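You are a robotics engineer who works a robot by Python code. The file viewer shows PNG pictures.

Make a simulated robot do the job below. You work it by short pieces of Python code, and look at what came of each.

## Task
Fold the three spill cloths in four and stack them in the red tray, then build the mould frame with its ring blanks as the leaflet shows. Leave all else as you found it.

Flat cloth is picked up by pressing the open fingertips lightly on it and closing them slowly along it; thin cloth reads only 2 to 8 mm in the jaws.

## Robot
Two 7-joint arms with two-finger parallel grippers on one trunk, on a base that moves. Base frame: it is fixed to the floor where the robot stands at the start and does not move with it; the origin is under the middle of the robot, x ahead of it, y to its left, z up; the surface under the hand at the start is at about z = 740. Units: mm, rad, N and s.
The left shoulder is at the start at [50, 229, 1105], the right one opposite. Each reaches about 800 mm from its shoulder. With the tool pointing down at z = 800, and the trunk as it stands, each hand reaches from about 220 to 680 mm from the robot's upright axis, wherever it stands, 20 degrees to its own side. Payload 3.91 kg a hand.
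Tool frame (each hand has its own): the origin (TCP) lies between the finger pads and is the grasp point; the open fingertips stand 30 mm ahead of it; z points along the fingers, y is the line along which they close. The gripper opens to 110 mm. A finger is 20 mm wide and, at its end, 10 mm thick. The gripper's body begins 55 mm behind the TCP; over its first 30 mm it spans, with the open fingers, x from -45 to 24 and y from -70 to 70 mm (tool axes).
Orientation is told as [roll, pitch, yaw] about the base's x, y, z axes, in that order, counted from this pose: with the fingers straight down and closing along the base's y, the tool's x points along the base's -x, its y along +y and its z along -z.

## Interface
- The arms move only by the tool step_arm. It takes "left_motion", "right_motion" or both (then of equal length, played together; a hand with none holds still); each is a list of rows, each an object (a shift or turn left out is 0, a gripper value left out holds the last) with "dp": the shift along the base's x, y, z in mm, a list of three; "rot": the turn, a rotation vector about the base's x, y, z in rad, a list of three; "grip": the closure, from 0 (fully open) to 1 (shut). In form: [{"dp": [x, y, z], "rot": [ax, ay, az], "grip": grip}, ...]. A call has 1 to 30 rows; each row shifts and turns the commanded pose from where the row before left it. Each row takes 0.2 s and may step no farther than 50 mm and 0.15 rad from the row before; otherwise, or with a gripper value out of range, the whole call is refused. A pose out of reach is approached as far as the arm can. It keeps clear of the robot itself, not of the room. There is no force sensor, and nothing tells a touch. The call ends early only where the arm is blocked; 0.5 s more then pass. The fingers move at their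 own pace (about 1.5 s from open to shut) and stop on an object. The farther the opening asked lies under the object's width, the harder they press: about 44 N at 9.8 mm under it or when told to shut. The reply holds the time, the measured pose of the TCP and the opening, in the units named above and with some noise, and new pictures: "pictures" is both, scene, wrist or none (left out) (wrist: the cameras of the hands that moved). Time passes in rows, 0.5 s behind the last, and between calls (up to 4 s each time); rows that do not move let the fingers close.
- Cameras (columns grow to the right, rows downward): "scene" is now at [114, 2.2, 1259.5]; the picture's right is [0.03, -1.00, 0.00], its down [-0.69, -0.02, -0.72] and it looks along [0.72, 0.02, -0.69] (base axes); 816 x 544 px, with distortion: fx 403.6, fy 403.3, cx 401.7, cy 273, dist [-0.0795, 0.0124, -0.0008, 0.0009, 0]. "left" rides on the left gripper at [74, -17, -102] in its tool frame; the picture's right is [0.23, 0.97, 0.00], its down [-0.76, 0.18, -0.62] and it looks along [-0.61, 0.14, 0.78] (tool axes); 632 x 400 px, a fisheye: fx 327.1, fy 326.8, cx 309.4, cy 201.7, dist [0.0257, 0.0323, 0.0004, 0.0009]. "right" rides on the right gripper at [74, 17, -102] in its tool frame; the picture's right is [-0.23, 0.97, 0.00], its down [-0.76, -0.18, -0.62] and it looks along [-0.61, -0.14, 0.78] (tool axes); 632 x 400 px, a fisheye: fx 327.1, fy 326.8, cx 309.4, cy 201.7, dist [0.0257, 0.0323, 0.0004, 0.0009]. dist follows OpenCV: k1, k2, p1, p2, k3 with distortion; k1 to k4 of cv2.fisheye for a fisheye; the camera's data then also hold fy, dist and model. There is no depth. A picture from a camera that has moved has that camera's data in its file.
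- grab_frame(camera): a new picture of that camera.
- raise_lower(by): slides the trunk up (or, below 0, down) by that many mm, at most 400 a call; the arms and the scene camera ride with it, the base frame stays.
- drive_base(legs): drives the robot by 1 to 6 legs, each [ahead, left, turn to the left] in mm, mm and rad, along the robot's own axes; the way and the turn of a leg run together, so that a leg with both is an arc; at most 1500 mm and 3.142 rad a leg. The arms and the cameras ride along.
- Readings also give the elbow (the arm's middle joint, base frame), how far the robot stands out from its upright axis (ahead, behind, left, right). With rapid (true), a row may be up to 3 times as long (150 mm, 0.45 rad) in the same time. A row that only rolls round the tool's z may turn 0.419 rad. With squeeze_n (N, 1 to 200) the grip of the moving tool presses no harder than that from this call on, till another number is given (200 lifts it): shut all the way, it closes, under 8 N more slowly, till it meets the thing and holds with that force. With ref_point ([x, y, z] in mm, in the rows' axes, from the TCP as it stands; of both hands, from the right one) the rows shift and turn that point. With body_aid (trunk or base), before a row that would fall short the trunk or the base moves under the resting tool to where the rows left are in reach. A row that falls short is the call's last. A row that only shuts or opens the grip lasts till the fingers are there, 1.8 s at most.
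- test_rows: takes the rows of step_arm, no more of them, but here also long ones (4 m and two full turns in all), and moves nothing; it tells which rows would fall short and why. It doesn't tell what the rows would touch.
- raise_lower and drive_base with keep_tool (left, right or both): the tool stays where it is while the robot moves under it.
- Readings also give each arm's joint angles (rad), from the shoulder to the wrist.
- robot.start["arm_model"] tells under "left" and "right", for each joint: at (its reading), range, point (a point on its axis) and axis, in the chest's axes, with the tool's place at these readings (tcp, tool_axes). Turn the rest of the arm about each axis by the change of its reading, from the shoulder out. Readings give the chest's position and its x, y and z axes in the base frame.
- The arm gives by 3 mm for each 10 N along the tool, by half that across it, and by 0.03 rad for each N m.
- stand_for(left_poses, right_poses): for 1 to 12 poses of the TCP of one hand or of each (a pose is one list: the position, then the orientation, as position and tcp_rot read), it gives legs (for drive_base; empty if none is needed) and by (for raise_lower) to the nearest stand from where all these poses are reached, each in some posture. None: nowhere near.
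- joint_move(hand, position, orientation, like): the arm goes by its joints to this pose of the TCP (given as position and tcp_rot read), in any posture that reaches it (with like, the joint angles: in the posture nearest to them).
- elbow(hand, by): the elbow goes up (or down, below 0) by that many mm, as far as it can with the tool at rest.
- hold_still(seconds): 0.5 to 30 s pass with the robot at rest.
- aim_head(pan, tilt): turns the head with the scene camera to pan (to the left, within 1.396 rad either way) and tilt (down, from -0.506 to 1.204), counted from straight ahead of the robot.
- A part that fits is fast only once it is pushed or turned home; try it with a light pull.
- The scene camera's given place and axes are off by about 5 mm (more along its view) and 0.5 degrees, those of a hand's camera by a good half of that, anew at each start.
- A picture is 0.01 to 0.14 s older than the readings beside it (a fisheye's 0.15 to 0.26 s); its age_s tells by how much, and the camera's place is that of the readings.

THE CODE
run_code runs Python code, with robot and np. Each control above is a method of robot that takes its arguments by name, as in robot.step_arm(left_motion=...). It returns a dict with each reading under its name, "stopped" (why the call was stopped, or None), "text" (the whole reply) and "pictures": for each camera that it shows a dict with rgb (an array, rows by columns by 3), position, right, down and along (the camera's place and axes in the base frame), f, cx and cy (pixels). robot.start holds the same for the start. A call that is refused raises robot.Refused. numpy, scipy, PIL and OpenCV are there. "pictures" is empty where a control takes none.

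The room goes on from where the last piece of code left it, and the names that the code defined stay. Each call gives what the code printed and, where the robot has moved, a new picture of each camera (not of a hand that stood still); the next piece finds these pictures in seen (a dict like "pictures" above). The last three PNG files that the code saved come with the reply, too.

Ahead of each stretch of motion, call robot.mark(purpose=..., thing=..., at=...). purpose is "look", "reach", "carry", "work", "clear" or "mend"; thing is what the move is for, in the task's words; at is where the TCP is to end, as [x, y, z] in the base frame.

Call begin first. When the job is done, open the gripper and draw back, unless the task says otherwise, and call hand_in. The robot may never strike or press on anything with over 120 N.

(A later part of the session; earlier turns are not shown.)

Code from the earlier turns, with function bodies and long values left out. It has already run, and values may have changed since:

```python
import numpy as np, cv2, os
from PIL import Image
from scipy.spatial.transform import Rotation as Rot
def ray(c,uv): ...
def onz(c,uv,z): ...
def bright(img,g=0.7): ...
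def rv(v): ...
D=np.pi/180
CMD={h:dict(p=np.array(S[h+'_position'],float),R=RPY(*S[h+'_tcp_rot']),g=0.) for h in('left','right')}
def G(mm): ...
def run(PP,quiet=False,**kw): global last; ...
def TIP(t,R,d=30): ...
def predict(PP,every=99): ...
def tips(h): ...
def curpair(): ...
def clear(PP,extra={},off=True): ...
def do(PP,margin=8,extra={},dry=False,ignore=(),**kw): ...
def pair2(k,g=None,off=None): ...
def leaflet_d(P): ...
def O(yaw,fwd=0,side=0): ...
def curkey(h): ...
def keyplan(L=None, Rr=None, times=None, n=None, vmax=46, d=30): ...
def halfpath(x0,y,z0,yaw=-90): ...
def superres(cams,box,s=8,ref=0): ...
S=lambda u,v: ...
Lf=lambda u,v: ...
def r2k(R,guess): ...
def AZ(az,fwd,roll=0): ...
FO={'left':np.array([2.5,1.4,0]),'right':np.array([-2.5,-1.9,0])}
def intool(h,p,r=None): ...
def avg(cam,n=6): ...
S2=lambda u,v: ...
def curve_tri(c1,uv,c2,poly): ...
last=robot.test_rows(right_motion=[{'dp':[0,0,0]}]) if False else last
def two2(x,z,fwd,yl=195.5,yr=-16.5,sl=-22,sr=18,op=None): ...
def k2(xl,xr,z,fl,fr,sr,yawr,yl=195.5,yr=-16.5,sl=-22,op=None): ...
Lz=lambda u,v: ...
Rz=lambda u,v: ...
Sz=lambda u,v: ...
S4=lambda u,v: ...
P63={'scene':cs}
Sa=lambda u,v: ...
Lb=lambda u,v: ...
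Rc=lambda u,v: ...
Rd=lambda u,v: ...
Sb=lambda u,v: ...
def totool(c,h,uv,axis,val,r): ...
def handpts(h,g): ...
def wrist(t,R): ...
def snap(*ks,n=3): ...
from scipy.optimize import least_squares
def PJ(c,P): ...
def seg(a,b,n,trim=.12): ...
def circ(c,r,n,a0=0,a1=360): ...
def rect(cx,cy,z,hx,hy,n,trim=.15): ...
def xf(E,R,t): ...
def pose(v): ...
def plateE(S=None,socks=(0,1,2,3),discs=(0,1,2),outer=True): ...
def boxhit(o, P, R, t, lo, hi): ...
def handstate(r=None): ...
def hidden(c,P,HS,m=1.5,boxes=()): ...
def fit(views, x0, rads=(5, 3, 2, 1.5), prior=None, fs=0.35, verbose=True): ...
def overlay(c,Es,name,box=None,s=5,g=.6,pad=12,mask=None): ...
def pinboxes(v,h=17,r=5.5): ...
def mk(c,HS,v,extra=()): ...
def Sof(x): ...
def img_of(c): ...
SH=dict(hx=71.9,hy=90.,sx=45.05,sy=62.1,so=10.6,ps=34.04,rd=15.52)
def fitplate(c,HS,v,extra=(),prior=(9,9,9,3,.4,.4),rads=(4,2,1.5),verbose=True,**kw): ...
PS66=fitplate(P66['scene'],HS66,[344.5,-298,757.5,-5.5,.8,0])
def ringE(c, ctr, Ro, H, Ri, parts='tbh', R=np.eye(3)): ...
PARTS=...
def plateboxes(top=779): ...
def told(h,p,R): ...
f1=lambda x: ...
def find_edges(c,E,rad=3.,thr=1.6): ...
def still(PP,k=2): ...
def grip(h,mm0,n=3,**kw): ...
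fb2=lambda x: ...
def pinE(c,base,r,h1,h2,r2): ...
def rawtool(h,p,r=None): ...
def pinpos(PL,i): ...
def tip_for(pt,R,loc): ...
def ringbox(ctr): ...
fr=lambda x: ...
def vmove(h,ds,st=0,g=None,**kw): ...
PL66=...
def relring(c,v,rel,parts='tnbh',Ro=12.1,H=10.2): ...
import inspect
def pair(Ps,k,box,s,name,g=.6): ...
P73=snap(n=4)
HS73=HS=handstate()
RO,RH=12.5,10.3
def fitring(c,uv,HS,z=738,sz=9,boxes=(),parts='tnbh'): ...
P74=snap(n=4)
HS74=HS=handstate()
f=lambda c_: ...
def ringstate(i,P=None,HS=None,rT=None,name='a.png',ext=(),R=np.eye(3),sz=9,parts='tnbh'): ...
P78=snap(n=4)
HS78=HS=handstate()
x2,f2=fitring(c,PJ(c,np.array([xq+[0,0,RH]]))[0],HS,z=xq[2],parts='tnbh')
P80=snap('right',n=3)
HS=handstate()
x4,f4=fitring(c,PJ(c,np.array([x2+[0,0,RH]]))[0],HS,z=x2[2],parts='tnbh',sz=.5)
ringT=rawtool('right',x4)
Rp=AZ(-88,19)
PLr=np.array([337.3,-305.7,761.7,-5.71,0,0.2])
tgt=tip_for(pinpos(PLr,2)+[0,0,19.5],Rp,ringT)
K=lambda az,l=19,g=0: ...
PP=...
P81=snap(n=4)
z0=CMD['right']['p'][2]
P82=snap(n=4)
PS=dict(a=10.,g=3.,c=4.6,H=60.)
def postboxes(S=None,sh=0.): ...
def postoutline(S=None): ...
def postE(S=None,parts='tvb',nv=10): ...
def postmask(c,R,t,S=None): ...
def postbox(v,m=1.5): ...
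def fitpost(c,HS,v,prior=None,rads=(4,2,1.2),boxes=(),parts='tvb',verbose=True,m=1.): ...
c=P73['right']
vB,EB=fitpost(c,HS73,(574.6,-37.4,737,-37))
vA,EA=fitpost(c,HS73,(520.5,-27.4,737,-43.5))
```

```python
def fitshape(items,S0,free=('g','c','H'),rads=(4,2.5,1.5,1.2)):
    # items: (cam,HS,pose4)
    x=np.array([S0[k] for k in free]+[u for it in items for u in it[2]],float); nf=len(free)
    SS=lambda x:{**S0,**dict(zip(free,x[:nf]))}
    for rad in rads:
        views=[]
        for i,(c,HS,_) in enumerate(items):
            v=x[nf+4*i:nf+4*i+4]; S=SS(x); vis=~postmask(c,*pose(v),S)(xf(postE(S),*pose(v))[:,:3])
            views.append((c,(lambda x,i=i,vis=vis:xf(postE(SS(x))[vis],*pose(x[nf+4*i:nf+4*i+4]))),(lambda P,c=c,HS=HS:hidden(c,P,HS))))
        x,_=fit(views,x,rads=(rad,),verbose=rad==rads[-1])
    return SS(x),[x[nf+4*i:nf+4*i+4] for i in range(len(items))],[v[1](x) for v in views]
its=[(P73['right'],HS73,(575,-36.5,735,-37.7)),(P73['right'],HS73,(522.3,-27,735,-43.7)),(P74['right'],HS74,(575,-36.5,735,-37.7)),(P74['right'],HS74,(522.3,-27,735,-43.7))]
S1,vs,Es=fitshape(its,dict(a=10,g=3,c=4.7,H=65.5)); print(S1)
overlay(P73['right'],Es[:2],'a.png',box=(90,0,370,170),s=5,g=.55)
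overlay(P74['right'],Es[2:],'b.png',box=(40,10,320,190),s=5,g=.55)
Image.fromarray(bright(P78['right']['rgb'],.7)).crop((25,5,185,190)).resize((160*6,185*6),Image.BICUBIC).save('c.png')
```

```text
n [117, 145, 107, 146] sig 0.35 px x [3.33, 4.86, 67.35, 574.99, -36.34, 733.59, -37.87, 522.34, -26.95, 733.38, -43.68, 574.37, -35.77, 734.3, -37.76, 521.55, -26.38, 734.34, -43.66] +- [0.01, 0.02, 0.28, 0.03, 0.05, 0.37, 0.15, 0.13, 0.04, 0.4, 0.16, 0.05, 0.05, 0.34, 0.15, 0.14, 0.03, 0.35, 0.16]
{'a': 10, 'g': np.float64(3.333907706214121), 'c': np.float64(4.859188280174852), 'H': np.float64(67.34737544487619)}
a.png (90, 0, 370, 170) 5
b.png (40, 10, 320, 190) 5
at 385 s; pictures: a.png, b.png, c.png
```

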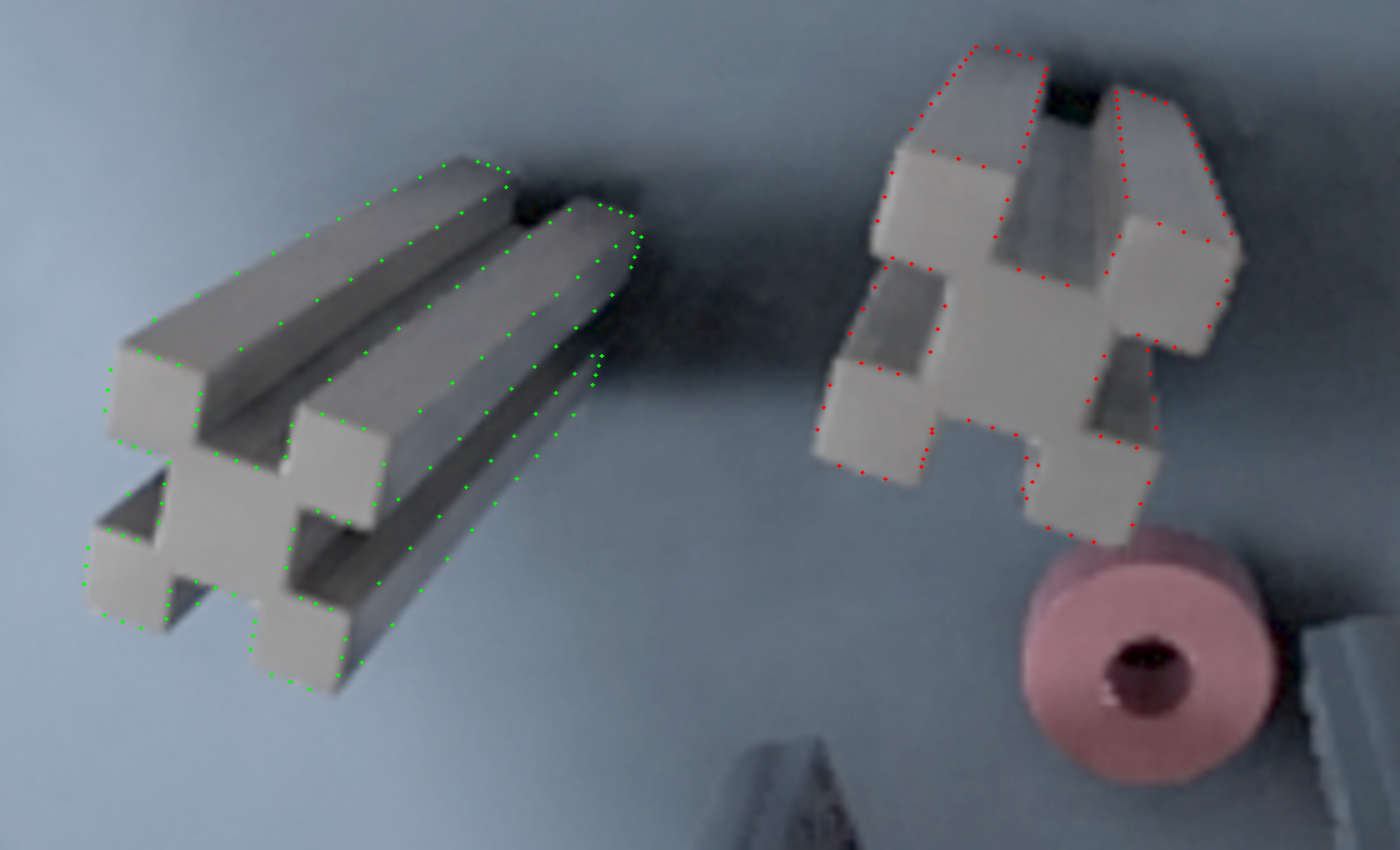

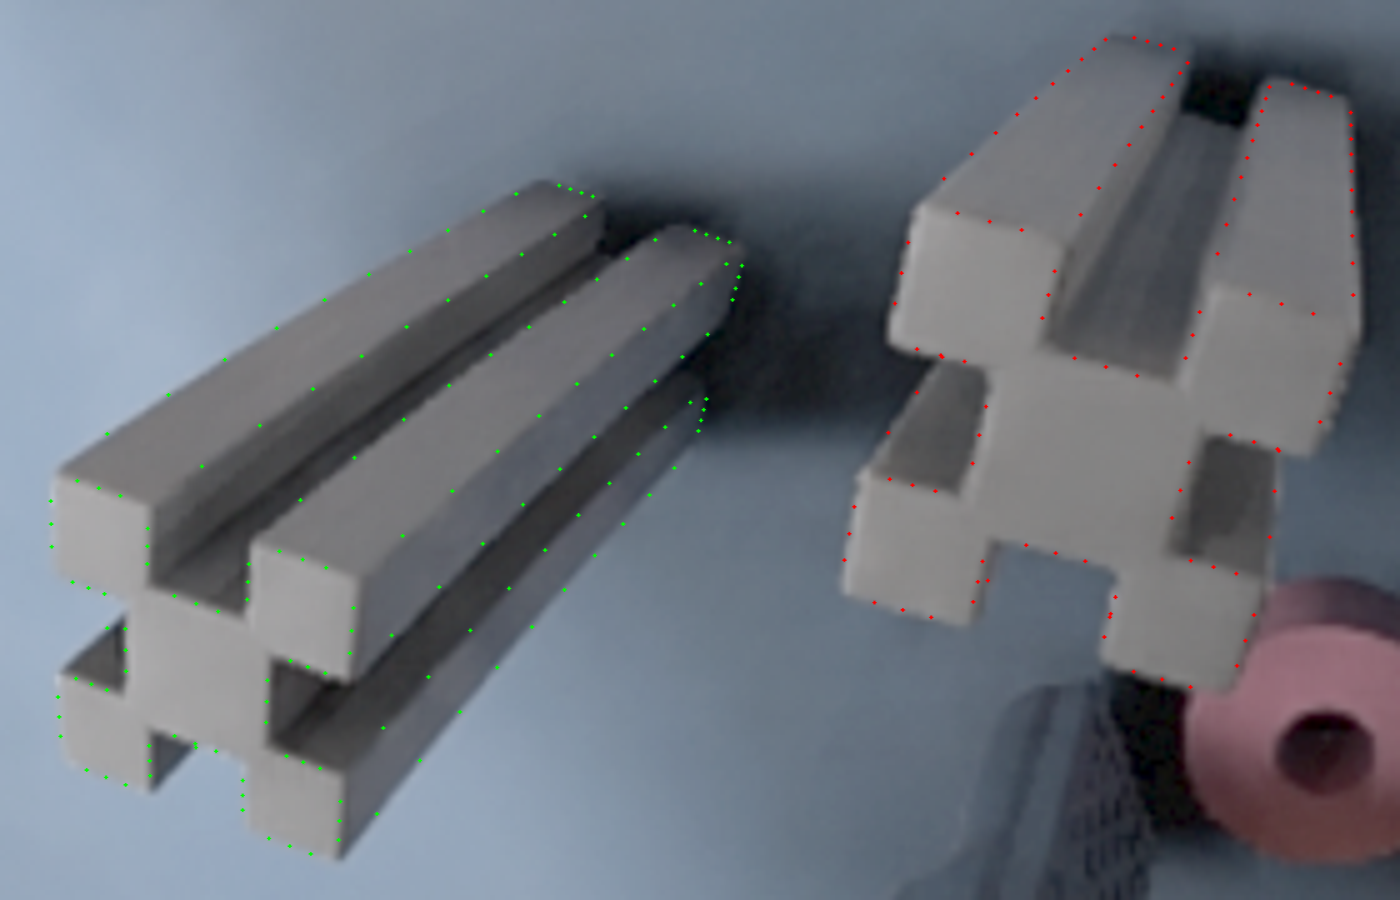

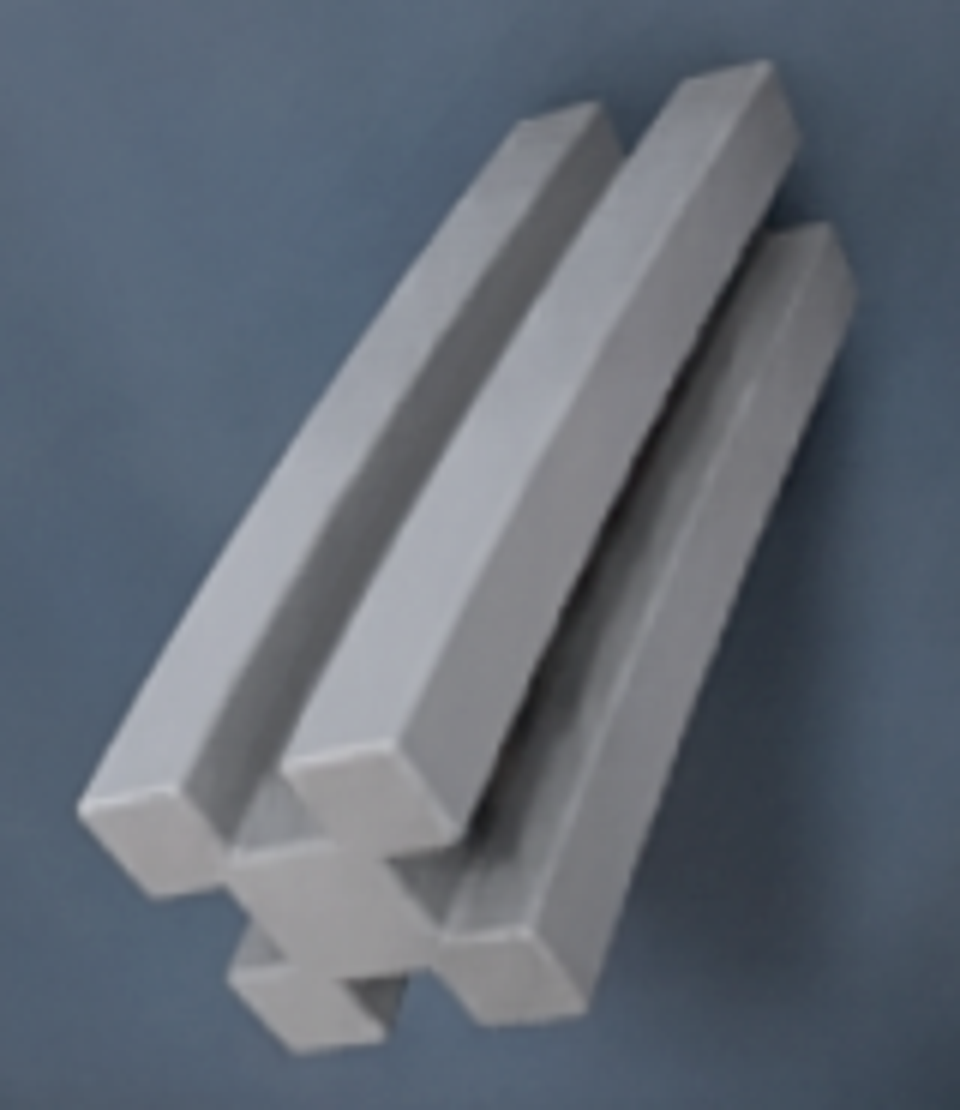

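```python
PS.update(a=9.95,g=3.3,c=4.85,H=66.5)
c=P78['right']
top=onz(c,(25+330/6,5+905/6),802.5); print(top)
vC,EC=fitpost(c,HS78,(top[0],top[1],736,-5),rads=(6,3,1.5,1.2))
vC6,_=fitpost(c,HS78,(*vC,0,0),rads=(2,1.2))
S1,vs,Es=fitshape([(c,HS78,vC)],dict(PS),rads=(2,1.5,1.2)); print(S1)
overlay(c,[EC],'a.png',box=(25,5,185,190),s=6,g=.7)
cs=P63['scene']; uv=PJ(cs,np.array([[626,345,770.]]))[0]; print(uv)
Image.fromarray(bright(cs['rgb'],.55)).crop((int(uv[0])-110,int(uv[1])-50,int(uv[0])+170,int(uv[1])+110)).resize((280*5,160*5),Image.BICUBIC).save('b.png')
```

```text
Traceback (most recent call last):
  File "code2", line 12, in onz
    d=ray(c,uv); p=np.array(c['position'],float)
  File "code2", line 7, in ray
    if c['model']=='fisheye': n=cv2.fisheye.undistortPoints(uv,K(c),np.array(c['dist'],float))
                                                               ~^^^
  File "code178", line 10, in <lambda>
    K=lambda az,l=19,g=0:r2k(AZ(az,l),az)
                             ~~^^^^^^
  File "code91", line 5, in AZ
    def AZ(az,fwd,roll=0): return rv([0,0,az*D])@O(roll,fwd,0)
                                          ~~^~
TypeError: unsupported operand type(s) for *: 'dict' and 'float'
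at 385 s; pictures: none, as the robot has not moved
```

```python
def K(c): return np.array([[c['f'],0,c['cx']],[0,c.get('fy',c['f']),c['cy']],[0,0,1.]])
KA=lambda az,l=19,roll=0:r2k(AZ(az,l,roll),az+roll)
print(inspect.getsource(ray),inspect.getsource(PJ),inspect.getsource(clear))
c=P78['right']; print(onz(c,PJ(c,np.array([[540,-190,802.]]))[0],802.))
top=onz(c,(25+330/6,5+905/6),802.5); print(top)
vC,EC=fitpost(c,HS78,(top[0],top[1],736,-5),rads=(6,3,1.5,1.2))
vC6,_=fitpost(c,HS78,(*vC,0,0),rads=(2,1.2))
S1,vs,Es=fitshape([(c,HS78,vC)],dict(PS),rads=(2,1.5,1.2)); print(S1)
overlay(c,[EC],'a.png',box=(25,5,185,190),s=6,g=.7)
cs=P63['scene']; uv=PJ(cs,np.array([[626,345,770.]]))[0]; print(uv)
Image.fromarray(bright(cs['rgb'],.55)).crop((int(uv[0])-110,int(uv[1])-50,int(uv[0])+170,int(uv[1])+110)).resize((280*5,160*5),Image.BICUBIC).save('b.png')
```

```text
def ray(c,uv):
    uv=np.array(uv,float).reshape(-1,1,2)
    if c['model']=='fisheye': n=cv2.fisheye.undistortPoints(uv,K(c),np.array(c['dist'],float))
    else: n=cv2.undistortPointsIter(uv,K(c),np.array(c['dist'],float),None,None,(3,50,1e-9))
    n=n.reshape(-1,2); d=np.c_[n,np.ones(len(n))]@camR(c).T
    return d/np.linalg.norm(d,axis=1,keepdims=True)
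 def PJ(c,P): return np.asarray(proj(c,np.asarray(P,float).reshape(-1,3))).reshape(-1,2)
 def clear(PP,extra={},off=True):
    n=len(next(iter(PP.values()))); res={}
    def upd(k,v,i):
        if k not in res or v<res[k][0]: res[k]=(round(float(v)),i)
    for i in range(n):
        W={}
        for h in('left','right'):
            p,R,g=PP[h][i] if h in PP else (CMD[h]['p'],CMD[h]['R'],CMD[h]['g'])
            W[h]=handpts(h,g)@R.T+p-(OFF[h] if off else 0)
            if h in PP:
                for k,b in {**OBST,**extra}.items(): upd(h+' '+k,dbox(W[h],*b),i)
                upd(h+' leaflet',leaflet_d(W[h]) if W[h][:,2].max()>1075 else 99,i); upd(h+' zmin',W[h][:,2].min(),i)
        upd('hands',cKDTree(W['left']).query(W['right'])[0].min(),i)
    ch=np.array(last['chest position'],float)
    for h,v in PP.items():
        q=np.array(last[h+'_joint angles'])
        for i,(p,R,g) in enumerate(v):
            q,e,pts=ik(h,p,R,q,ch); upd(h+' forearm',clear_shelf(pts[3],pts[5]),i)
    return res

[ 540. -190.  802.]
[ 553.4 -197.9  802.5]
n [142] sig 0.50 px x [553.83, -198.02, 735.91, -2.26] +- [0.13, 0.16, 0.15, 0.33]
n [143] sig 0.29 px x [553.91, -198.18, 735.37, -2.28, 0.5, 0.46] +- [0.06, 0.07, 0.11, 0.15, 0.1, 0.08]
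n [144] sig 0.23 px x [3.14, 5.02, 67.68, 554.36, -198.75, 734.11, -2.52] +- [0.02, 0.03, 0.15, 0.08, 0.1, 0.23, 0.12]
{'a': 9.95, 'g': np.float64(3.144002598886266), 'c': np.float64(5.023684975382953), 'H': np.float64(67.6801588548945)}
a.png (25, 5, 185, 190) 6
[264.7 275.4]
at 385 s; pictures: a.png, b.png
```

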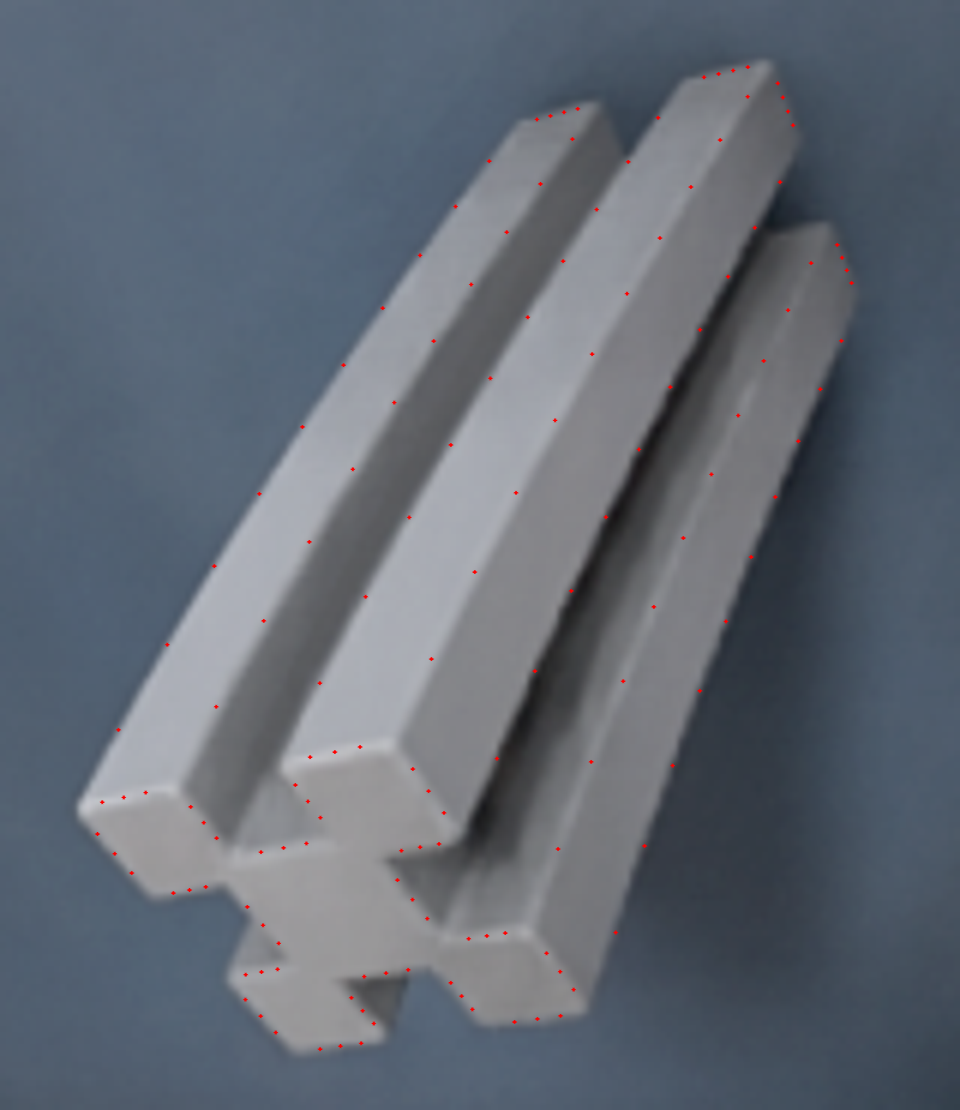

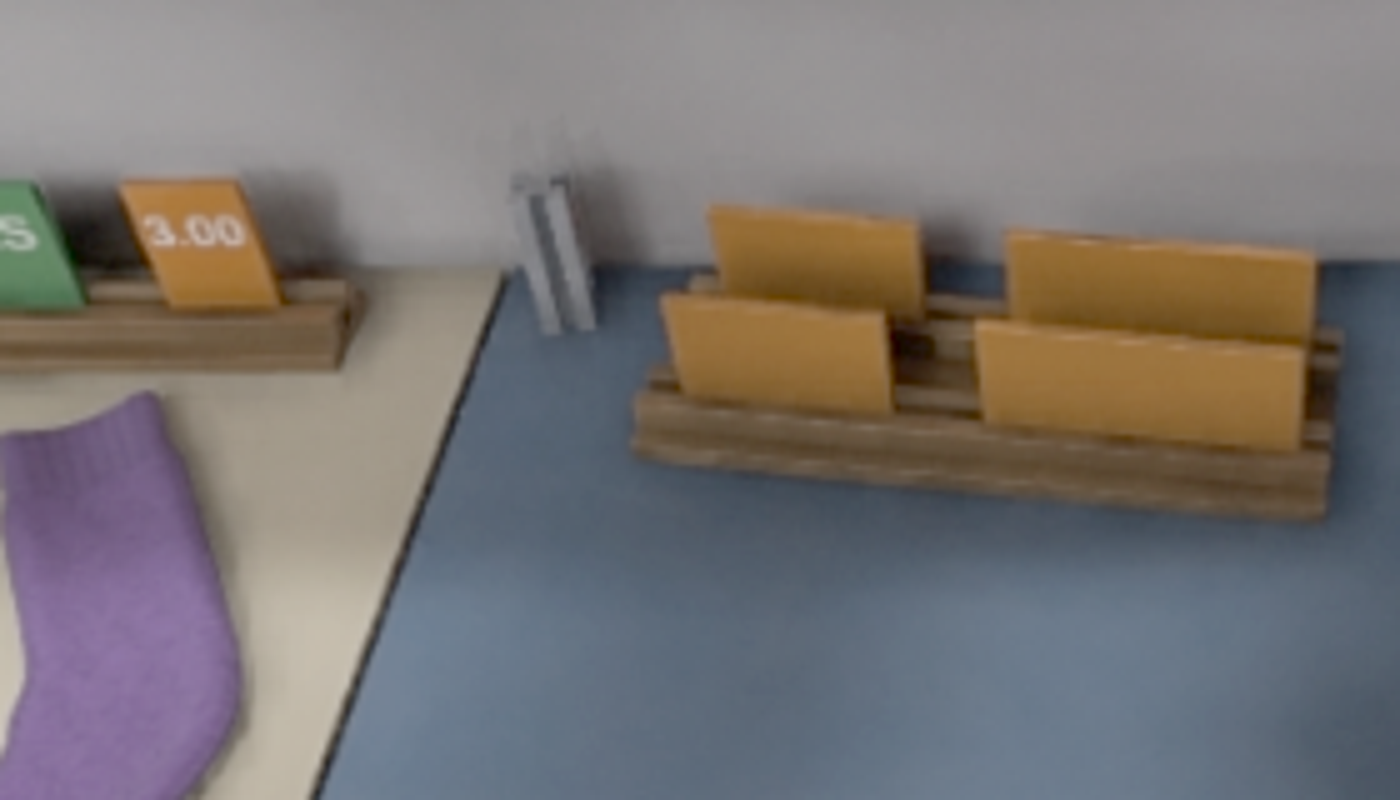

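```python
PS.update(gl=2.6,H=67.,c=4.95)
def postE(S=None,parts='tvb',nv=10):
    S=S or PS; Q=postoutline(S); Ql=postoutline({**S,'g':S['gl']}); H=S['H']; L=[]
    for i in range(20):
        p,q=Q[i],Q[(i+1)%20]; pl,ql=Ql[i],Ql[(i+1)%20]
        if 't' in parts: L.append(seg((*p,H),(*q,H),3,.28))
        if 'b' in parts and i%5 in(0,4): L.append(seg((*pl,0),(*ql,0),4,.25))
        if 'v' in parts and i%5==0: L.append(seg((*p,0),(*p,H),nv,.08))
        if 'v' in parts and i%5 in(1,4): L.append(seg((*pl,0),(*pl,H-12),nv-2,.08))
    return np.concatenate(L)
its=[(P73['right'],HS73,(575,-36.4,734,-37.8)),(P73['right'],HS73,(522.3,-27,734,-43.7)),(P74['right'],HS74,(574.4,-35.8,734.3,-37.8)),(P74['right'],HS74,(521.5,-26.4,734.3,-43.7)),(P78['right'],HS78,(554.3,-198.7,734.5,-2.5))]
S1,vs,Es=fitshape(its,dict(PS),free=('g','gl','c','H'),rads=(2.5,1.5,1.2)); print(S1)
overlay(P78['right'],[Es[4]],'a.png',box=(25,5,185,190),s=6,g=.7)
def sockpos(PL,i):
    R_,t_=pose(PL); a,b=((1,1),(1,-1),(-1,1),(-1,-1))[i]; return R_@np.array([a*SH['sx'],b*SH['sy'],0])+t_
for i in range(4): print(i,sockpos(PLr,i))
```

```text
n [105, 135, 103, 136, 137] sig 0.34 px x [3.31, 3.28, 4.85, 67.46, 575.04, -36.23, 733.9, -37.85, 522.55, -26.9, 733.57, -43.67, 574.45, -35.67, 734.48, -37.7, 521.81, -26.33, 734.48, -43.64, 554.24, -198.57, 734.54, -2.43] +- [0.02, 0.03, 0.02, 0.17, 0.03, 0.05, 0.28, 0.15, 0.12, 0.03, 0.29, 0.16, 0.05, 0.04, 0.24, 0.14, 0.14, 0.03, 0.25, 0.16, 0.09, 0.12, 0.26, 0.2]
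{'a': 9.95, 'g': np.float64(3.311530487902372), 'c': np.float64(4.85241234305366), 'H': np.float64(67.46482459955604), 'gl': np.float64(3.276946266295866)}
a.png (25, 5, 185, 190) 6
0 [ 388.3 -248.4  761.5]
1 [ 375.9 -372.   761.5]
2 [ 298.7 -239.4  761.9]
3 [ 286.3 -363.   761.9]
at 385 s; pictures: a.png
```

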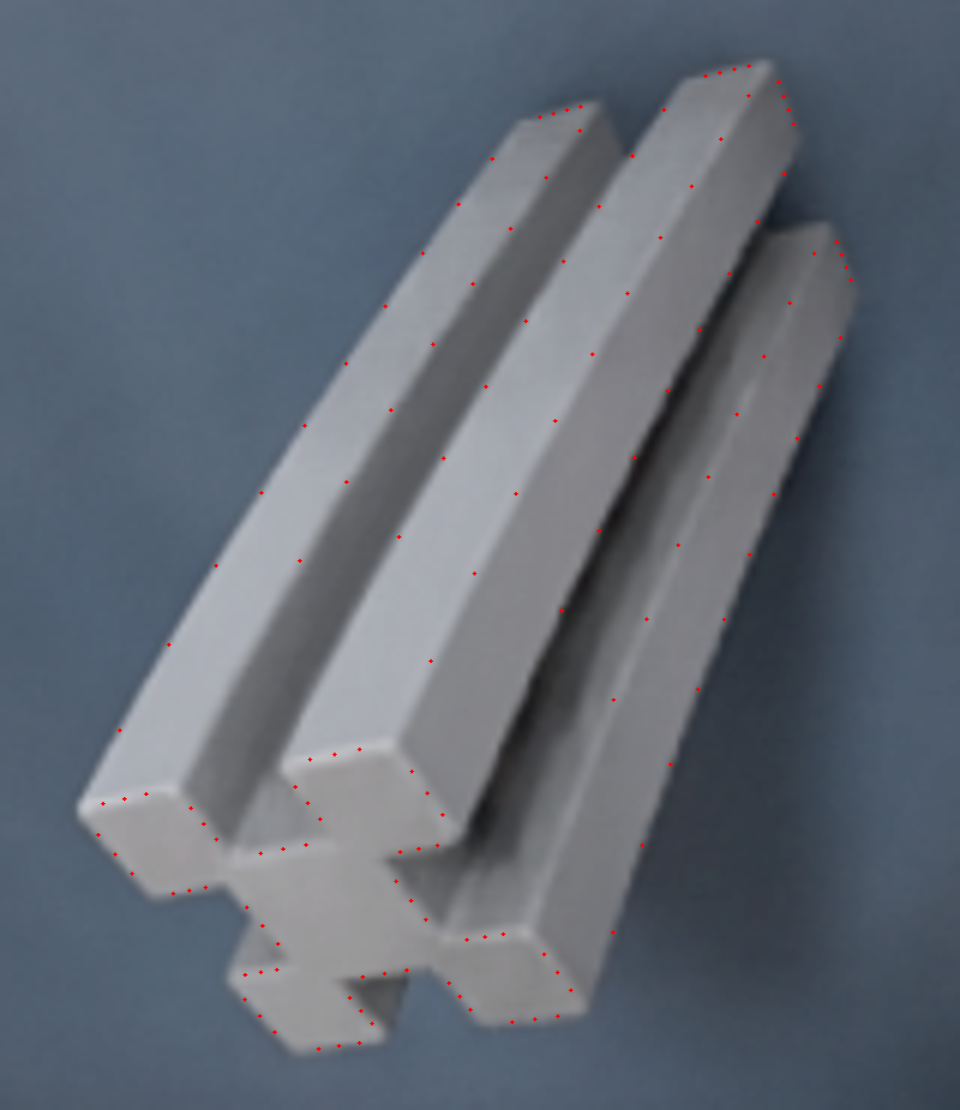

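```python
PS.update(a=9.95,g=3.27,gl=3.27,c=4.9,H=67.2)
robot.mark(purpose='clear',thing='purple ring blank',at=[337,-328,815])
z0=CMD['right']['p'][2]
r=vmove('right',[(0,0,795-z0)],quiet=True)
r=vmove('right',[(0,0,0)],g=G(35),quiet=True)
PARTS['postC']=((543,-210,738),(566,-187,803))
def posttip(h,v,R,up=24,cross=20):
    # told fingertip point for gripping a post that stands at v
    zt=R[:,2]; p=np.array([v[0],v[1],v[2]+up+cross])+zt*(cross/-zt[2]); return told(h,p,R)
RC=AZ(-2.4,13); tC=posttip('right',(554.2,-198.5,735),RC); print(tC)
robot.mark(purpose='reach',thing='post',at=TIP(tC-[24,0,-5],RC).tolist())
t0=tips('right')
PP=keyplan(Rr=[(t0[0],t0[1],787,*KA(-88,19),38),(385,-305,788,*KA(-68,19),42),(450,-225,775,*KA(-32,17),44),(500,-199,767,*KA(-8,14),44),(tC[0]-24,tC[1]+1,tC[2]+4,*KA(-2.4,13),44)],times=[1.4,4,8.2,11.4,13])
predict(PP)
do(still(PP,2),extra={k:v for k,v in PARTS.items()},margin=7)
P83=snap(n=4); HS83=handstate(); c=P83['right']
vC,EC=fitpost(c,HS83,(554.2,-198.5,735,-2.4),rads=(7,3,1.5,1.2))
overlay(c,[EC],'a.png',s=6,g=.7,pad=25)
```

```text
[ 556.5 -196.7  758.4]
right 17 [ 525.7 -195.4  791.7] e0 elb [ 350.6 -463.   994. ] wr [ 483.  -193.6  976.8] shelf 31 [1.79, 0.45, -1.72, 1.65, -1.6, 1.43, -1.9]
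right forearm-shelf room 27
{'right shelf': (32, 8), 'right postC': (0, 17), 'right zmin': (759, 19), 'right forearm': (27, 11)}
20 rows: every row is in reach
Traceback (most recent call last):
  File "code185", line 15, in <module>
    do(still(PP,2),extra={k:v for k,v in PARTS.items()},margin=7)
    ~~^^^^^^^^^^^^^^^^^^^^^^^^^^^^^^^^^^^^^^^^^^^^^^^^^^^^^^^^^^^
  File "code38", line 29, in do
    raise RuntimeError(f'not run: {bad} rows ok {ok}')
RuntimeError: not run: ['right postC'] rows ok True
at 386 s; pictures: scene, right
```

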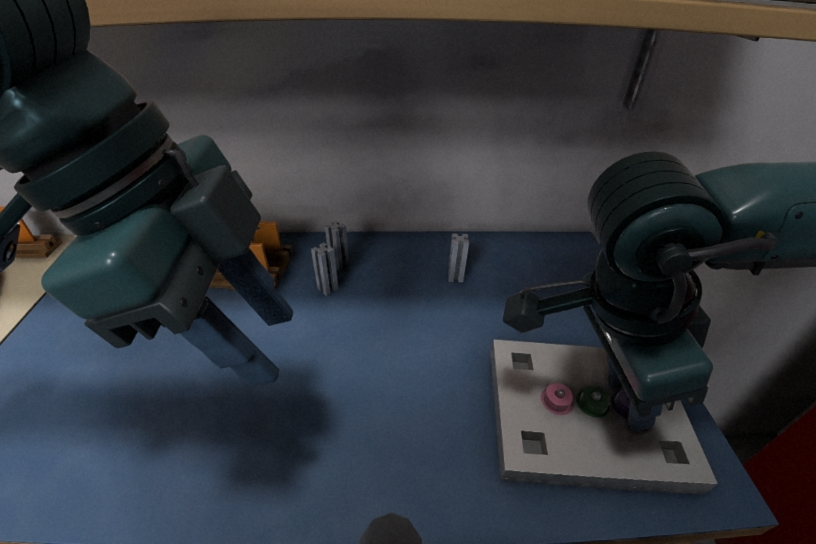

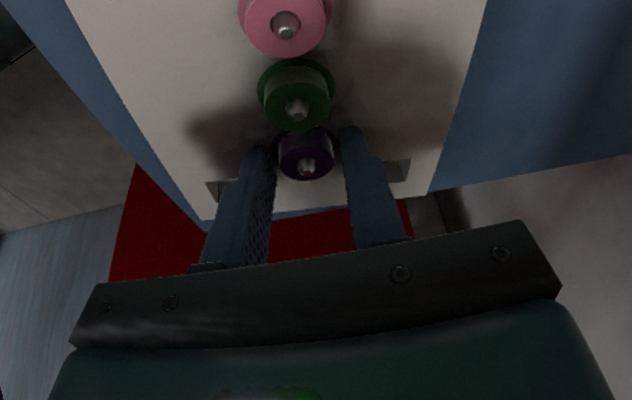

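```python
print(clear(PP,{'postC':PARTS['postC']},off=False)['right postC'])
assert clear(PP,{'postC':PARTS['postC']},off=False)['right postC'][0]>=6
do(still(PP,2),extra=PARTS,margin=7,ignore=('right postC',))
P83=snap(n=4); HS83=handstate(); c=P83['right']
vC,EC=fitpost(c,HS83,(554.2,-198.5,735,-2.4),rads=(7,3,1.5,1.2))
overlay(c,[EC],'a.png',s=6,g=.7,pad=25)
```

```text
(8, 17)
{'right shelf': (32, 8), 'right postC': (0, 17), 'right zmin': (759, 19), 'right forearm': (27, 11)}
20 rows: every row is in reach
right p [ 524.9 -195.5  790.9] err [-0.8 -0.1 -0.8] rerr(deg) [-0.2  0.  -0. ] open 43.6 elbow [351.2, -463.2, 993.9] q [1.789, 0.456, -1.726, 1.658, -1.597, 1.426, -1.892]
chest [19.2, -116.0, 935.0] stopped None t 390.1
n [97] sig 0.42 px x [555.05, -198.39, 734.86, -4.49] +- [0.37, 0.1, 0.28, 0.52]
a.png (269, 108, 373, 289) 6
at 390 s; pictures: scene, right, a.png
```

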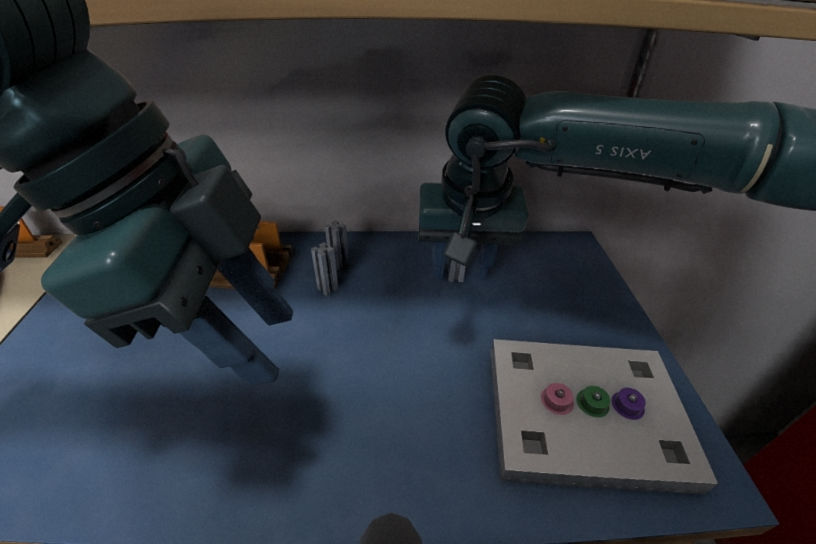

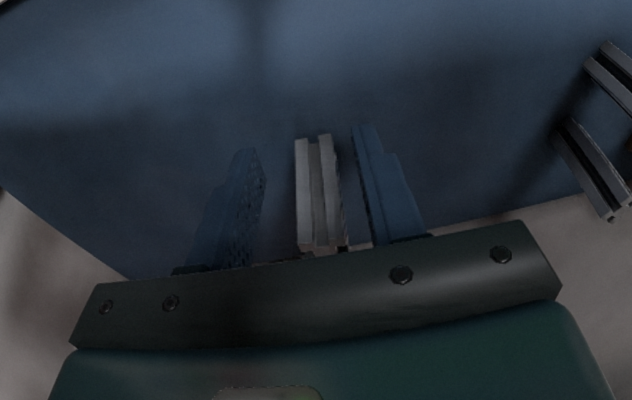

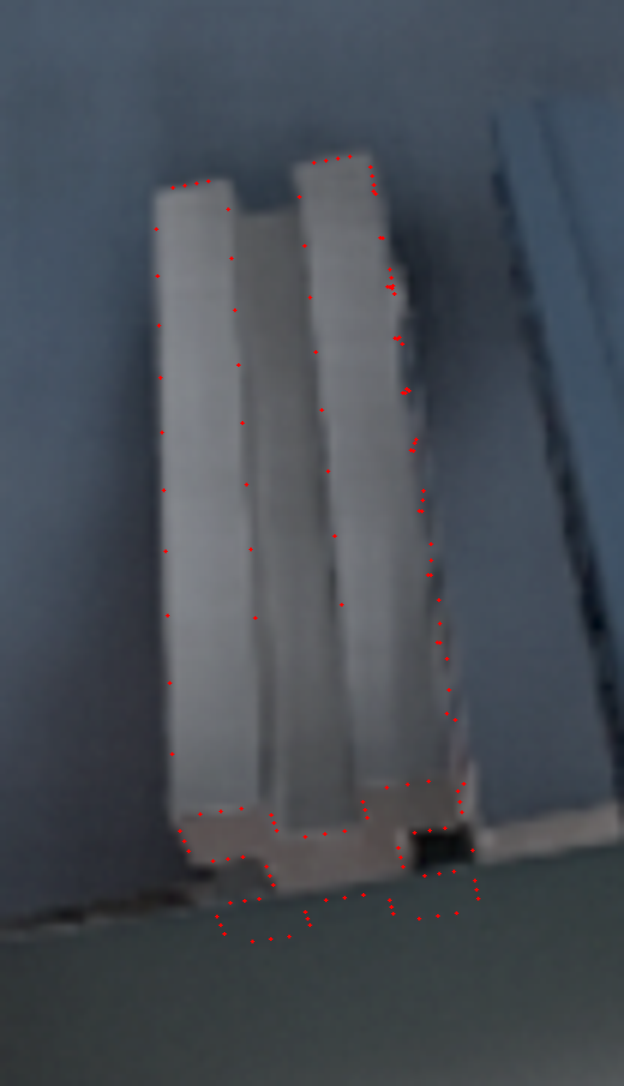

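```python
RC=AZ(-3,13); tC=posttip('right',(554.6,-198.4,735),RC)+[.6,0,.5]; print(tC)
robot.mark(purpose='reach',thing='post',at=TIP(tC,RC).tolist())
PP=keyplan(Rr=[(*tC,*KA(-3,13),34)],n=4)
run(still(PP,2))
P84=snap('right',n=4); HS84=handstate(); c=P84['right']
v1,E1=fitpost(c,HS84,(555,-198.4,735,-3),rads=(3,1.5,1.2)); print(intool('right',v1[:3]),intool('right',v1[:3]+[0,0,44]))
assert abs(intool('right',v1[:3]+[0,0,44])[1])<2
r=grip('right',32); r=vmove('right',[(0,0,0)],st=0,quiet=True)
P85=snap('right',n=4); HS85=handstate(); c=P85['right']
v2,E2=fitpost(c,HS85,(*v1,0,0),rads=(3,1.5,1.2),prior=[9,9,9,2,1,1])
overlay(c,[E2],'a.png',s=6,g=.6,pad=25,mask=lambda P:hidden(c,P,HS85,m=1))
```

```text
[ 557.5 -196.6  758.9]
right p [ 550.6 -196.2  787.4] err [-0.1  0.1 -0.8] rerr(deg) [-0.2  0.1 -0. ] open 34.2 elbow [356.1, -452.0, 989.1] q [1.768, 0.419, -1.726, 1.543, -1.597, 1.417, -1.962]
chest [19.2, -116.0, 935.0] stopped None t 391.7
n [121] sig 0.47 px x [554.58, -198.39, 734.84, -2.14] +- [0.2, 0.07, 0.18, 0.3]
[10.2  0.1 52.2] [ 0.4 -0.1  9.3]
right p [ 550.5 -196.   787.3] err [-0.2  0.3 -0.9] rerr(deg) [-0.1  0.1  0.1] open 19.4 elbow [356.1, -452.0, 989.1] q [1.768, 0.419, -1.726, 1.543, -1.597, 1.417, -1.962]
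chest [19.2, -116.0, 935.0] stopped None t 392.7
n [78] sig 0.31 px x [554.22, -199.9, 735.02, -2.92, -0.36, 0.24] +- [0.18, 0.09, 0.26, 0.34, 0.1, 0.17]
a.png (250, 74, 354, 269) 6
at 393 s; pictures: scene, right, a.png
```

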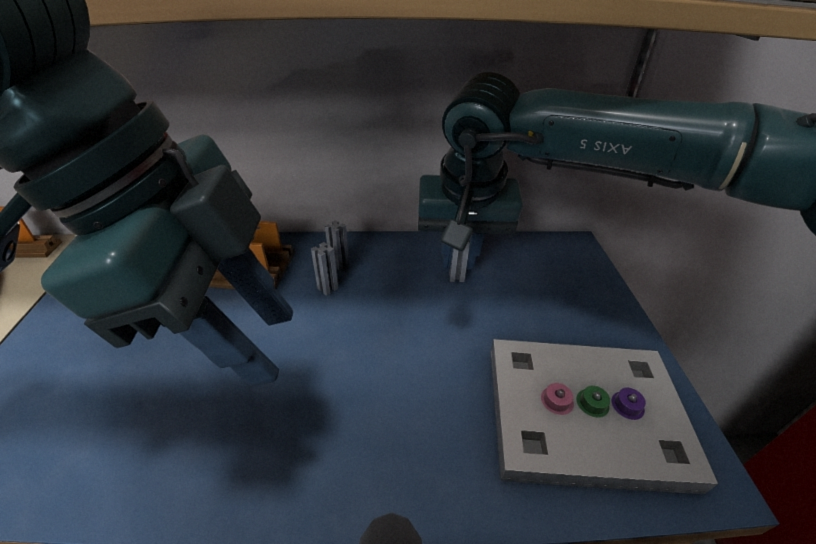

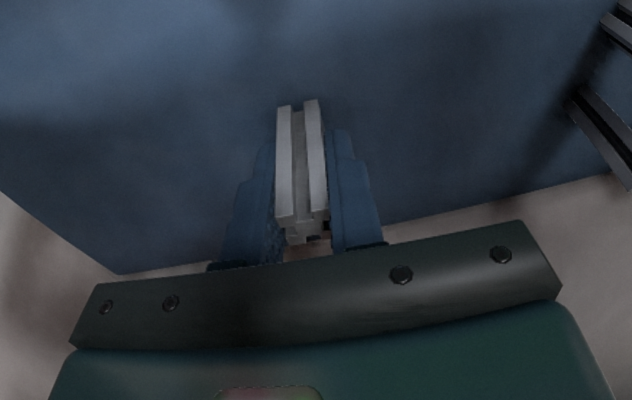

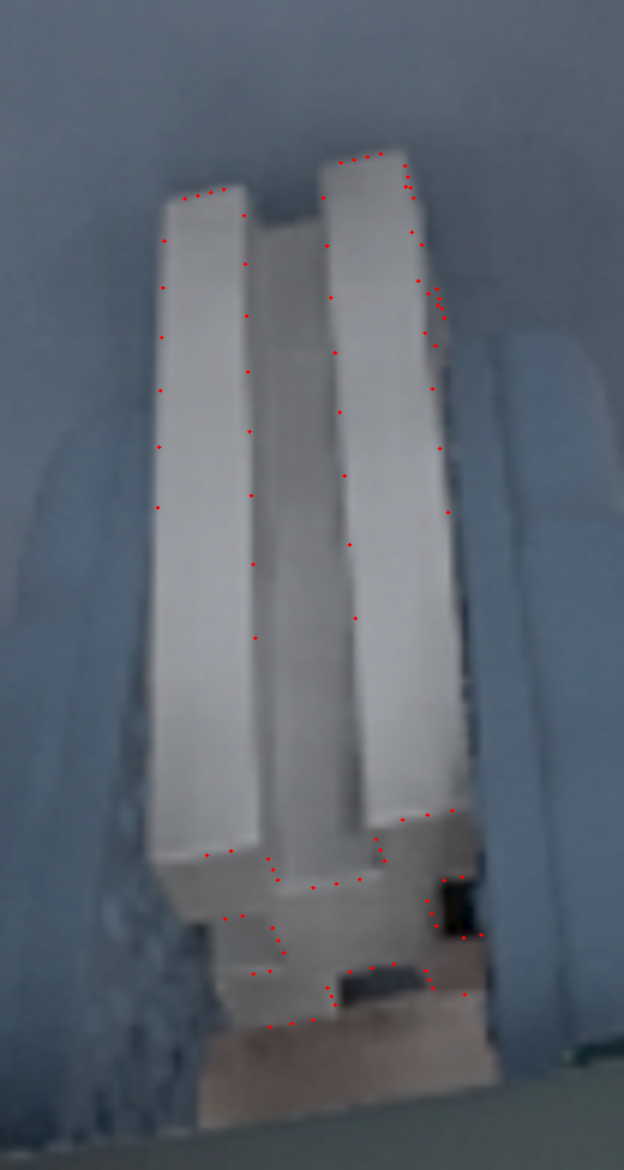

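```python
FO['right']=np.array([-2.5,-2.8,0])
def hold(h,v,HS):
    p,R,_=HS[h]; Rv,tv=pose(v); return R.T@Rv,R.T@(tv-p)
def heldpose(h,HT,HS=None,yaw0=-5.7):
    p,R,_=(HS or handstate())[h]; return R@HT[0],p+R@HT[1]
def topose(R,t,yaw0=-5.7):
    # inverse of pose(): x,y,z,yaw,rx,ry
    def res(a): return Rot.from_matrix(pose((0,0,0,*a))[0].T@R).as_rotvec()
    s=least_squares(res,[np.degrees(np.arctan2(R[1,0],R[0,0])),0,0]); return np.r_[t,s.x]
def toolfor(HT,Rw,tw):
    R=Rw@HT[0].T; return np.array(tw,float)-R@HT[1],R
def keyfor(HT,Rw,tw,guess):
    p,R=toolfor(HT,Rw,tw); return (*(p+R[:,2]*30),*r2k(R,guess))
HTp=hold('right',v2,HS85); print(HTp)
Rpl=pose(PLr)[0]; Rz_=lambda a:rv([0,0,a*D])
s=sockpos(PLr,1)
ks=[keyfor(HTp,Rz_(-3),(548,-204,746),0),keyfor(HTp,Rz_(-4),(490,-290,757),0),keyfor(HTp,Rz_(-5),(432,-352,769),0),keyfor(HTp,Rpl,s+[8,2,7],0),keyfor(HTp,Rpl,s+[0,0,3.5],0)]
print(np.round(ks,1))
PARTS.pop('postC')
robot.mark(purpose='carry',thing='post',at=toolfor(HTp,Rpl,s+[0,0,3.5])[0].tolist())
PP=keyplan(Rr=ks,times=[1,3.6,6,8,9.2],n=12)
predict(PP)
do(still(PP,3),extra=PARTS)
P86=snap(n=6); HS86=handstate()
```

```text
(array([[-1. ,  0. , -0.2],
       [ 0. ,  1. ,  0. ],
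       [ 0.2,  0. , -1. ]]), array([ 7.8, -3.6, 51.8]))
[[ 550.9 -200.7  769.1   -3.1   13.1   -0.5]
 [ 492.9 -286.7  780.1   -4.    13.1   -0.7]
 [ 435.  -348.8  792.1   -5.    13.1   -0.9]
 [ 387.  -366.8  791.6   -5.7   12.9   -1. ]
 [ 379.  -368.8  788.1   -5.7   12.9   -1. ]]
right 11 [ 372.4 -368.2  817.3] e0 elb [ 188.  -628.7  978.9] wr [ 330.  -364.7 1002.5] shelf 60 [1.95, 1.22, -1.7, 2.36, -1.54, 1.56, -1.9]
right forearm-shelf room 20
{'right shelf': (14, 6), 'right zmin': (757, 0), 'right forearm': (20, 6)}
15 rows: every row is in reach
right p [ 372.4 -368.1  817.2] err [ 0.   0.1 -0.1] rerr(deg) [ 0.1  0.3 -0. ] open 19.3 elbow [188.9, -628.9, 976.9] q [1.923, 1.22, -1.681, 2.358, -1.538, 1.564, -1.904]
chest [19.2, -116.0, 935.8] stopped None t 396.1
at 396 s; pictures: scene, right
```

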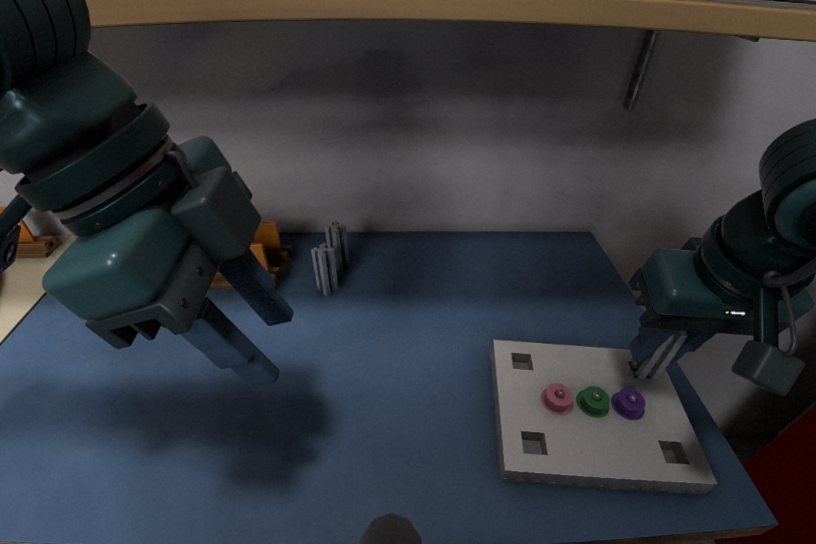

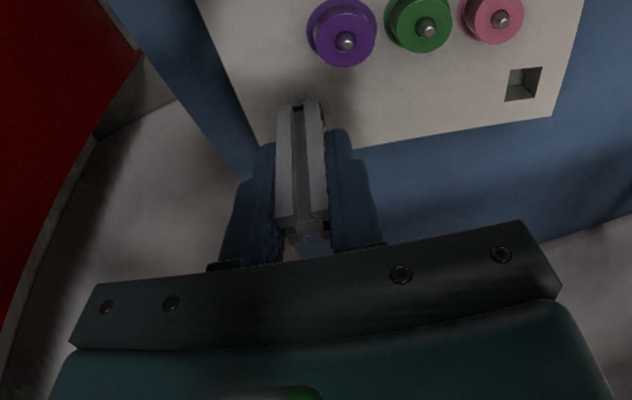

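```python
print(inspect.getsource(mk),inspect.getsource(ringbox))
PLs={'right':PLr.copy(),'scene':np.array([*PS66[:4],0,0] if len(PS66)<6 else PS66,float),'left':np.array([*PL66[:4],0,0] if len(PL66)<6 else PL66,float)}
SOCK=np.array([(a*SH['sx'],b*SH['sy'],0) for a,b in((1,1),(1,-1),(-1,1),(-1,-1))])
PLACED={}   # name -> (lo,hi) boxes in the plate frame
def plateobs(PL,m=1.):
    R_,t_=pose(PL); B=[]
    for i in range(3):
        y=(1-i)*SH['ps']
        for a in(0,30,60): B.append((R_@Rz_(a),R_@np.array([0,y,0])+t_,np.array([-11.4-m*.3,-11.4-m*.3,.3]),np.array([11.4+m*.3,11.4+m*.3,11+m*.3])))
        B.append((R_,R_@np.array([0,y,0])+t_,np.array([-5,-5,.3]),np.array([5,5,17])))
    for lo,hi in PLACED.values(): B.append((R_,t_,np.array(lo)-m,np.array(hi)+m))
    return B
def rel2w(PL,x):
    R_,t_=pose(PL); Rr,tr=pose(x); return R_@Rr,R_@tr+t_
def w2rel(PL,R,t):
    R_,t_=pose(PL); return topose(R_.T@R,R_.T@(t-t_))
def fitplates(P,HS,cams,heldbox=None,socks=(0,1,2,3),own=None,verbose=True):
    out={}
    for k in cams:
        c=P[k]; v=PLs[k]
        ex=plateobs(v)+(heldbox(v) if heldbox else [])
        out[k]=fitplate(c,HS,v,extra=ex,prior=(9,9,9,3,.3,.3),socks=socks,rads=(5,2.5,1.5,1.2) if k==own else (2.5,1.5,1.2),verbose=verbose)
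    return out
def postrel(P,HS,h,HT,i,cams=('right','scene','left'),show=True,PLo=None):
    x0=w2rel(PLs[h],*heldpose(h,HT,HS)); a=PS['a']+2.5
    hb=lambda v:[(*rel2w(v,x0),np.array([-a,-a,-2]),np.array([a,a,PS['H']+2]))]
    PLf=fitplates(P,HS,cams,hb,socks=tuple(j for j in range(4) if j!=i and 'post%d'%j not in PLACED),own=h)
    PLs.update(PLf); x0=w2rel(PLf[h],*heldpose(h,HT,HS))
    def view(k,x,parts='tvb'):
        c=P[k]; Rw,tw=rel2w(PLf[k],x); E0=postE(parts=parts); E1=E0[~postmask(c,Rw,tw)(xf(E0,Rw,tw)[:,:3])]
        ob=plateobs(PLf[k]); zt=lambda Q:(Q-pose(PLf[k])[1])@pose(PLf[k])[0][:,2]
        HS2={hh:(v_[0]+((pose(PLf[k])[1]-pose(PLf[h])[1]) if hh==h else 0),v_[1],v_[2]) for hh,v_ in HS.items()}
        def msk(Q):
            if k==h: bad=hidden(c,Q,HS,m=1.,boxes=ob)
            else: bad=hidden({**c,'name':h},Q,{h:HS2[h]},m=1.5,boxes=ob)|(hidden(c,Q,{k:HS[k]},m=1.) if k in HS else False)
            return bad|(zt(Q)<.3)
        return (c,lambda x:xf(E1,*rel2w(PLf[k],x)),msk)
    sk=np.r_[SOCK[i],0,0,0]
    print('model  ',np.round(x0-sk,2).tolist())
    xo,_=fit([view(h,x0)],x0,rads=(2,1.5,1.2),prior=[9,9,9,1,.5,.5],verbose=False); print('own    ',np.round(xo-sk,2).tolist())
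    o=np.array(P[h]['position']); dr=pose(PLf[h])[0].T@(rel2w(PLf[h],xo)[1]-o); print('own ray per mm of z',np.round(dr/dr[2],2).tolist())
    for k in cams:
        if k==h: continue
        vw=view(k,xo); f0=vw[1]
        xs,M=fit([(vw[0],lambda s:f0(np.r_[xo[:3]+s[0]*dr/dr[2],xo[3:]]),vw[2])],[0.],rads=(1.5,1.2,1),verbose=False)
        print('with',k,'n',int(M[0][2].sum()),np.round(xo[:3]+xs[0]*dr/dr[2]-SOCK[i],2).tolist())
    if show:
        ims=[]
        for k in cams:
            vw=view(k,xo); uv=PJ(P[k],rel2w(PLf[k],xo)[1]+[0,0,6])[0].astype(int); w=44 if k==h else 22
            ims.append(overlay(P[k],[vw[1](xo)[~vw[2](vw[1](xo)[:,:3])],xf(rect(*SOCK[i],SH['so'],SH['so'],6),*pose(PLf[k]))],None,box=(uv[0]-w,uv[1]-w,uv[0]+w,uv[1]+w),s=528/(2*w),g=.55))
        Image.fromarray(np.concatenate(ims,1)).save('a.png')
    return xo-sk,PLf
d,PLf=postrel(P86,HS86,'right',HTp,1)
overlay(P86['right'],[xf(plateE(),*pose(PLf['right']))],'b.png',box=(180,0,600,160),s=3.4)
```

```text
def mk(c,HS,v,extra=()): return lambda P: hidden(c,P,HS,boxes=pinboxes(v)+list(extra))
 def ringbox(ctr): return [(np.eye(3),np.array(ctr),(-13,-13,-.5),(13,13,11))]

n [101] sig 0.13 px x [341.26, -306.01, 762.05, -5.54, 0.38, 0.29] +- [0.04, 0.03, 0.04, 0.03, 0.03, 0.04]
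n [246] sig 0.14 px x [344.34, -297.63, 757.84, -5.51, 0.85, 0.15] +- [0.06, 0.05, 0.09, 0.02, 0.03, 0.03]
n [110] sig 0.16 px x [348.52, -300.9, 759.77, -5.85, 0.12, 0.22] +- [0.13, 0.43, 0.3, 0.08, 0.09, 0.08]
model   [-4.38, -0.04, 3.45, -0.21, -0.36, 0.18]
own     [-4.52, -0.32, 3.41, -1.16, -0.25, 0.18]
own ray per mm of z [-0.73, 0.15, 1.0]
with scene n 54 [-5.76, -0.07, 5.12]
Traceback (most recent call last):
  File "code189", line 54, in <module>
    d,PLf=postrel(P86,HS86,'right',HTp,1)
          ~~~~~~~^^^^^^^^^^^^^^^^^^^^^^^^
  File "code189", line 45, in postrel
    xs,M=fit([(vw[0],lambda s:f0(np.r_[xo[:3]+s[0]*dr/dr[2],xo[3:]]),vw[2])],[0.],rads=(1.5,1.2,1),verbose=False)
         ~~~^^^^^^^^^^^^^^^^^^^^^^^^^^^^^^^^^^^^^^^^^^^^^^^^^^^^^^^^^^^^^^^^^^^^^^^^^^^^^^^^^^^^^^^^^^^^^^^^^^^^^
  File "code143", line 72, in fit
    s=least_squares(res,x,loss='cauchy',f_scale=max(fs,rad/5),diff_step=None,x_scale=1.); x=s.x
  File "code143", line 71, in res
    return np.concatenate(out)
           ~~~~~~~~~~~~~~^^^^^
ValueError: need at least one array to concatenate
at 396 s; pictures: none, as the robot has not moved
```

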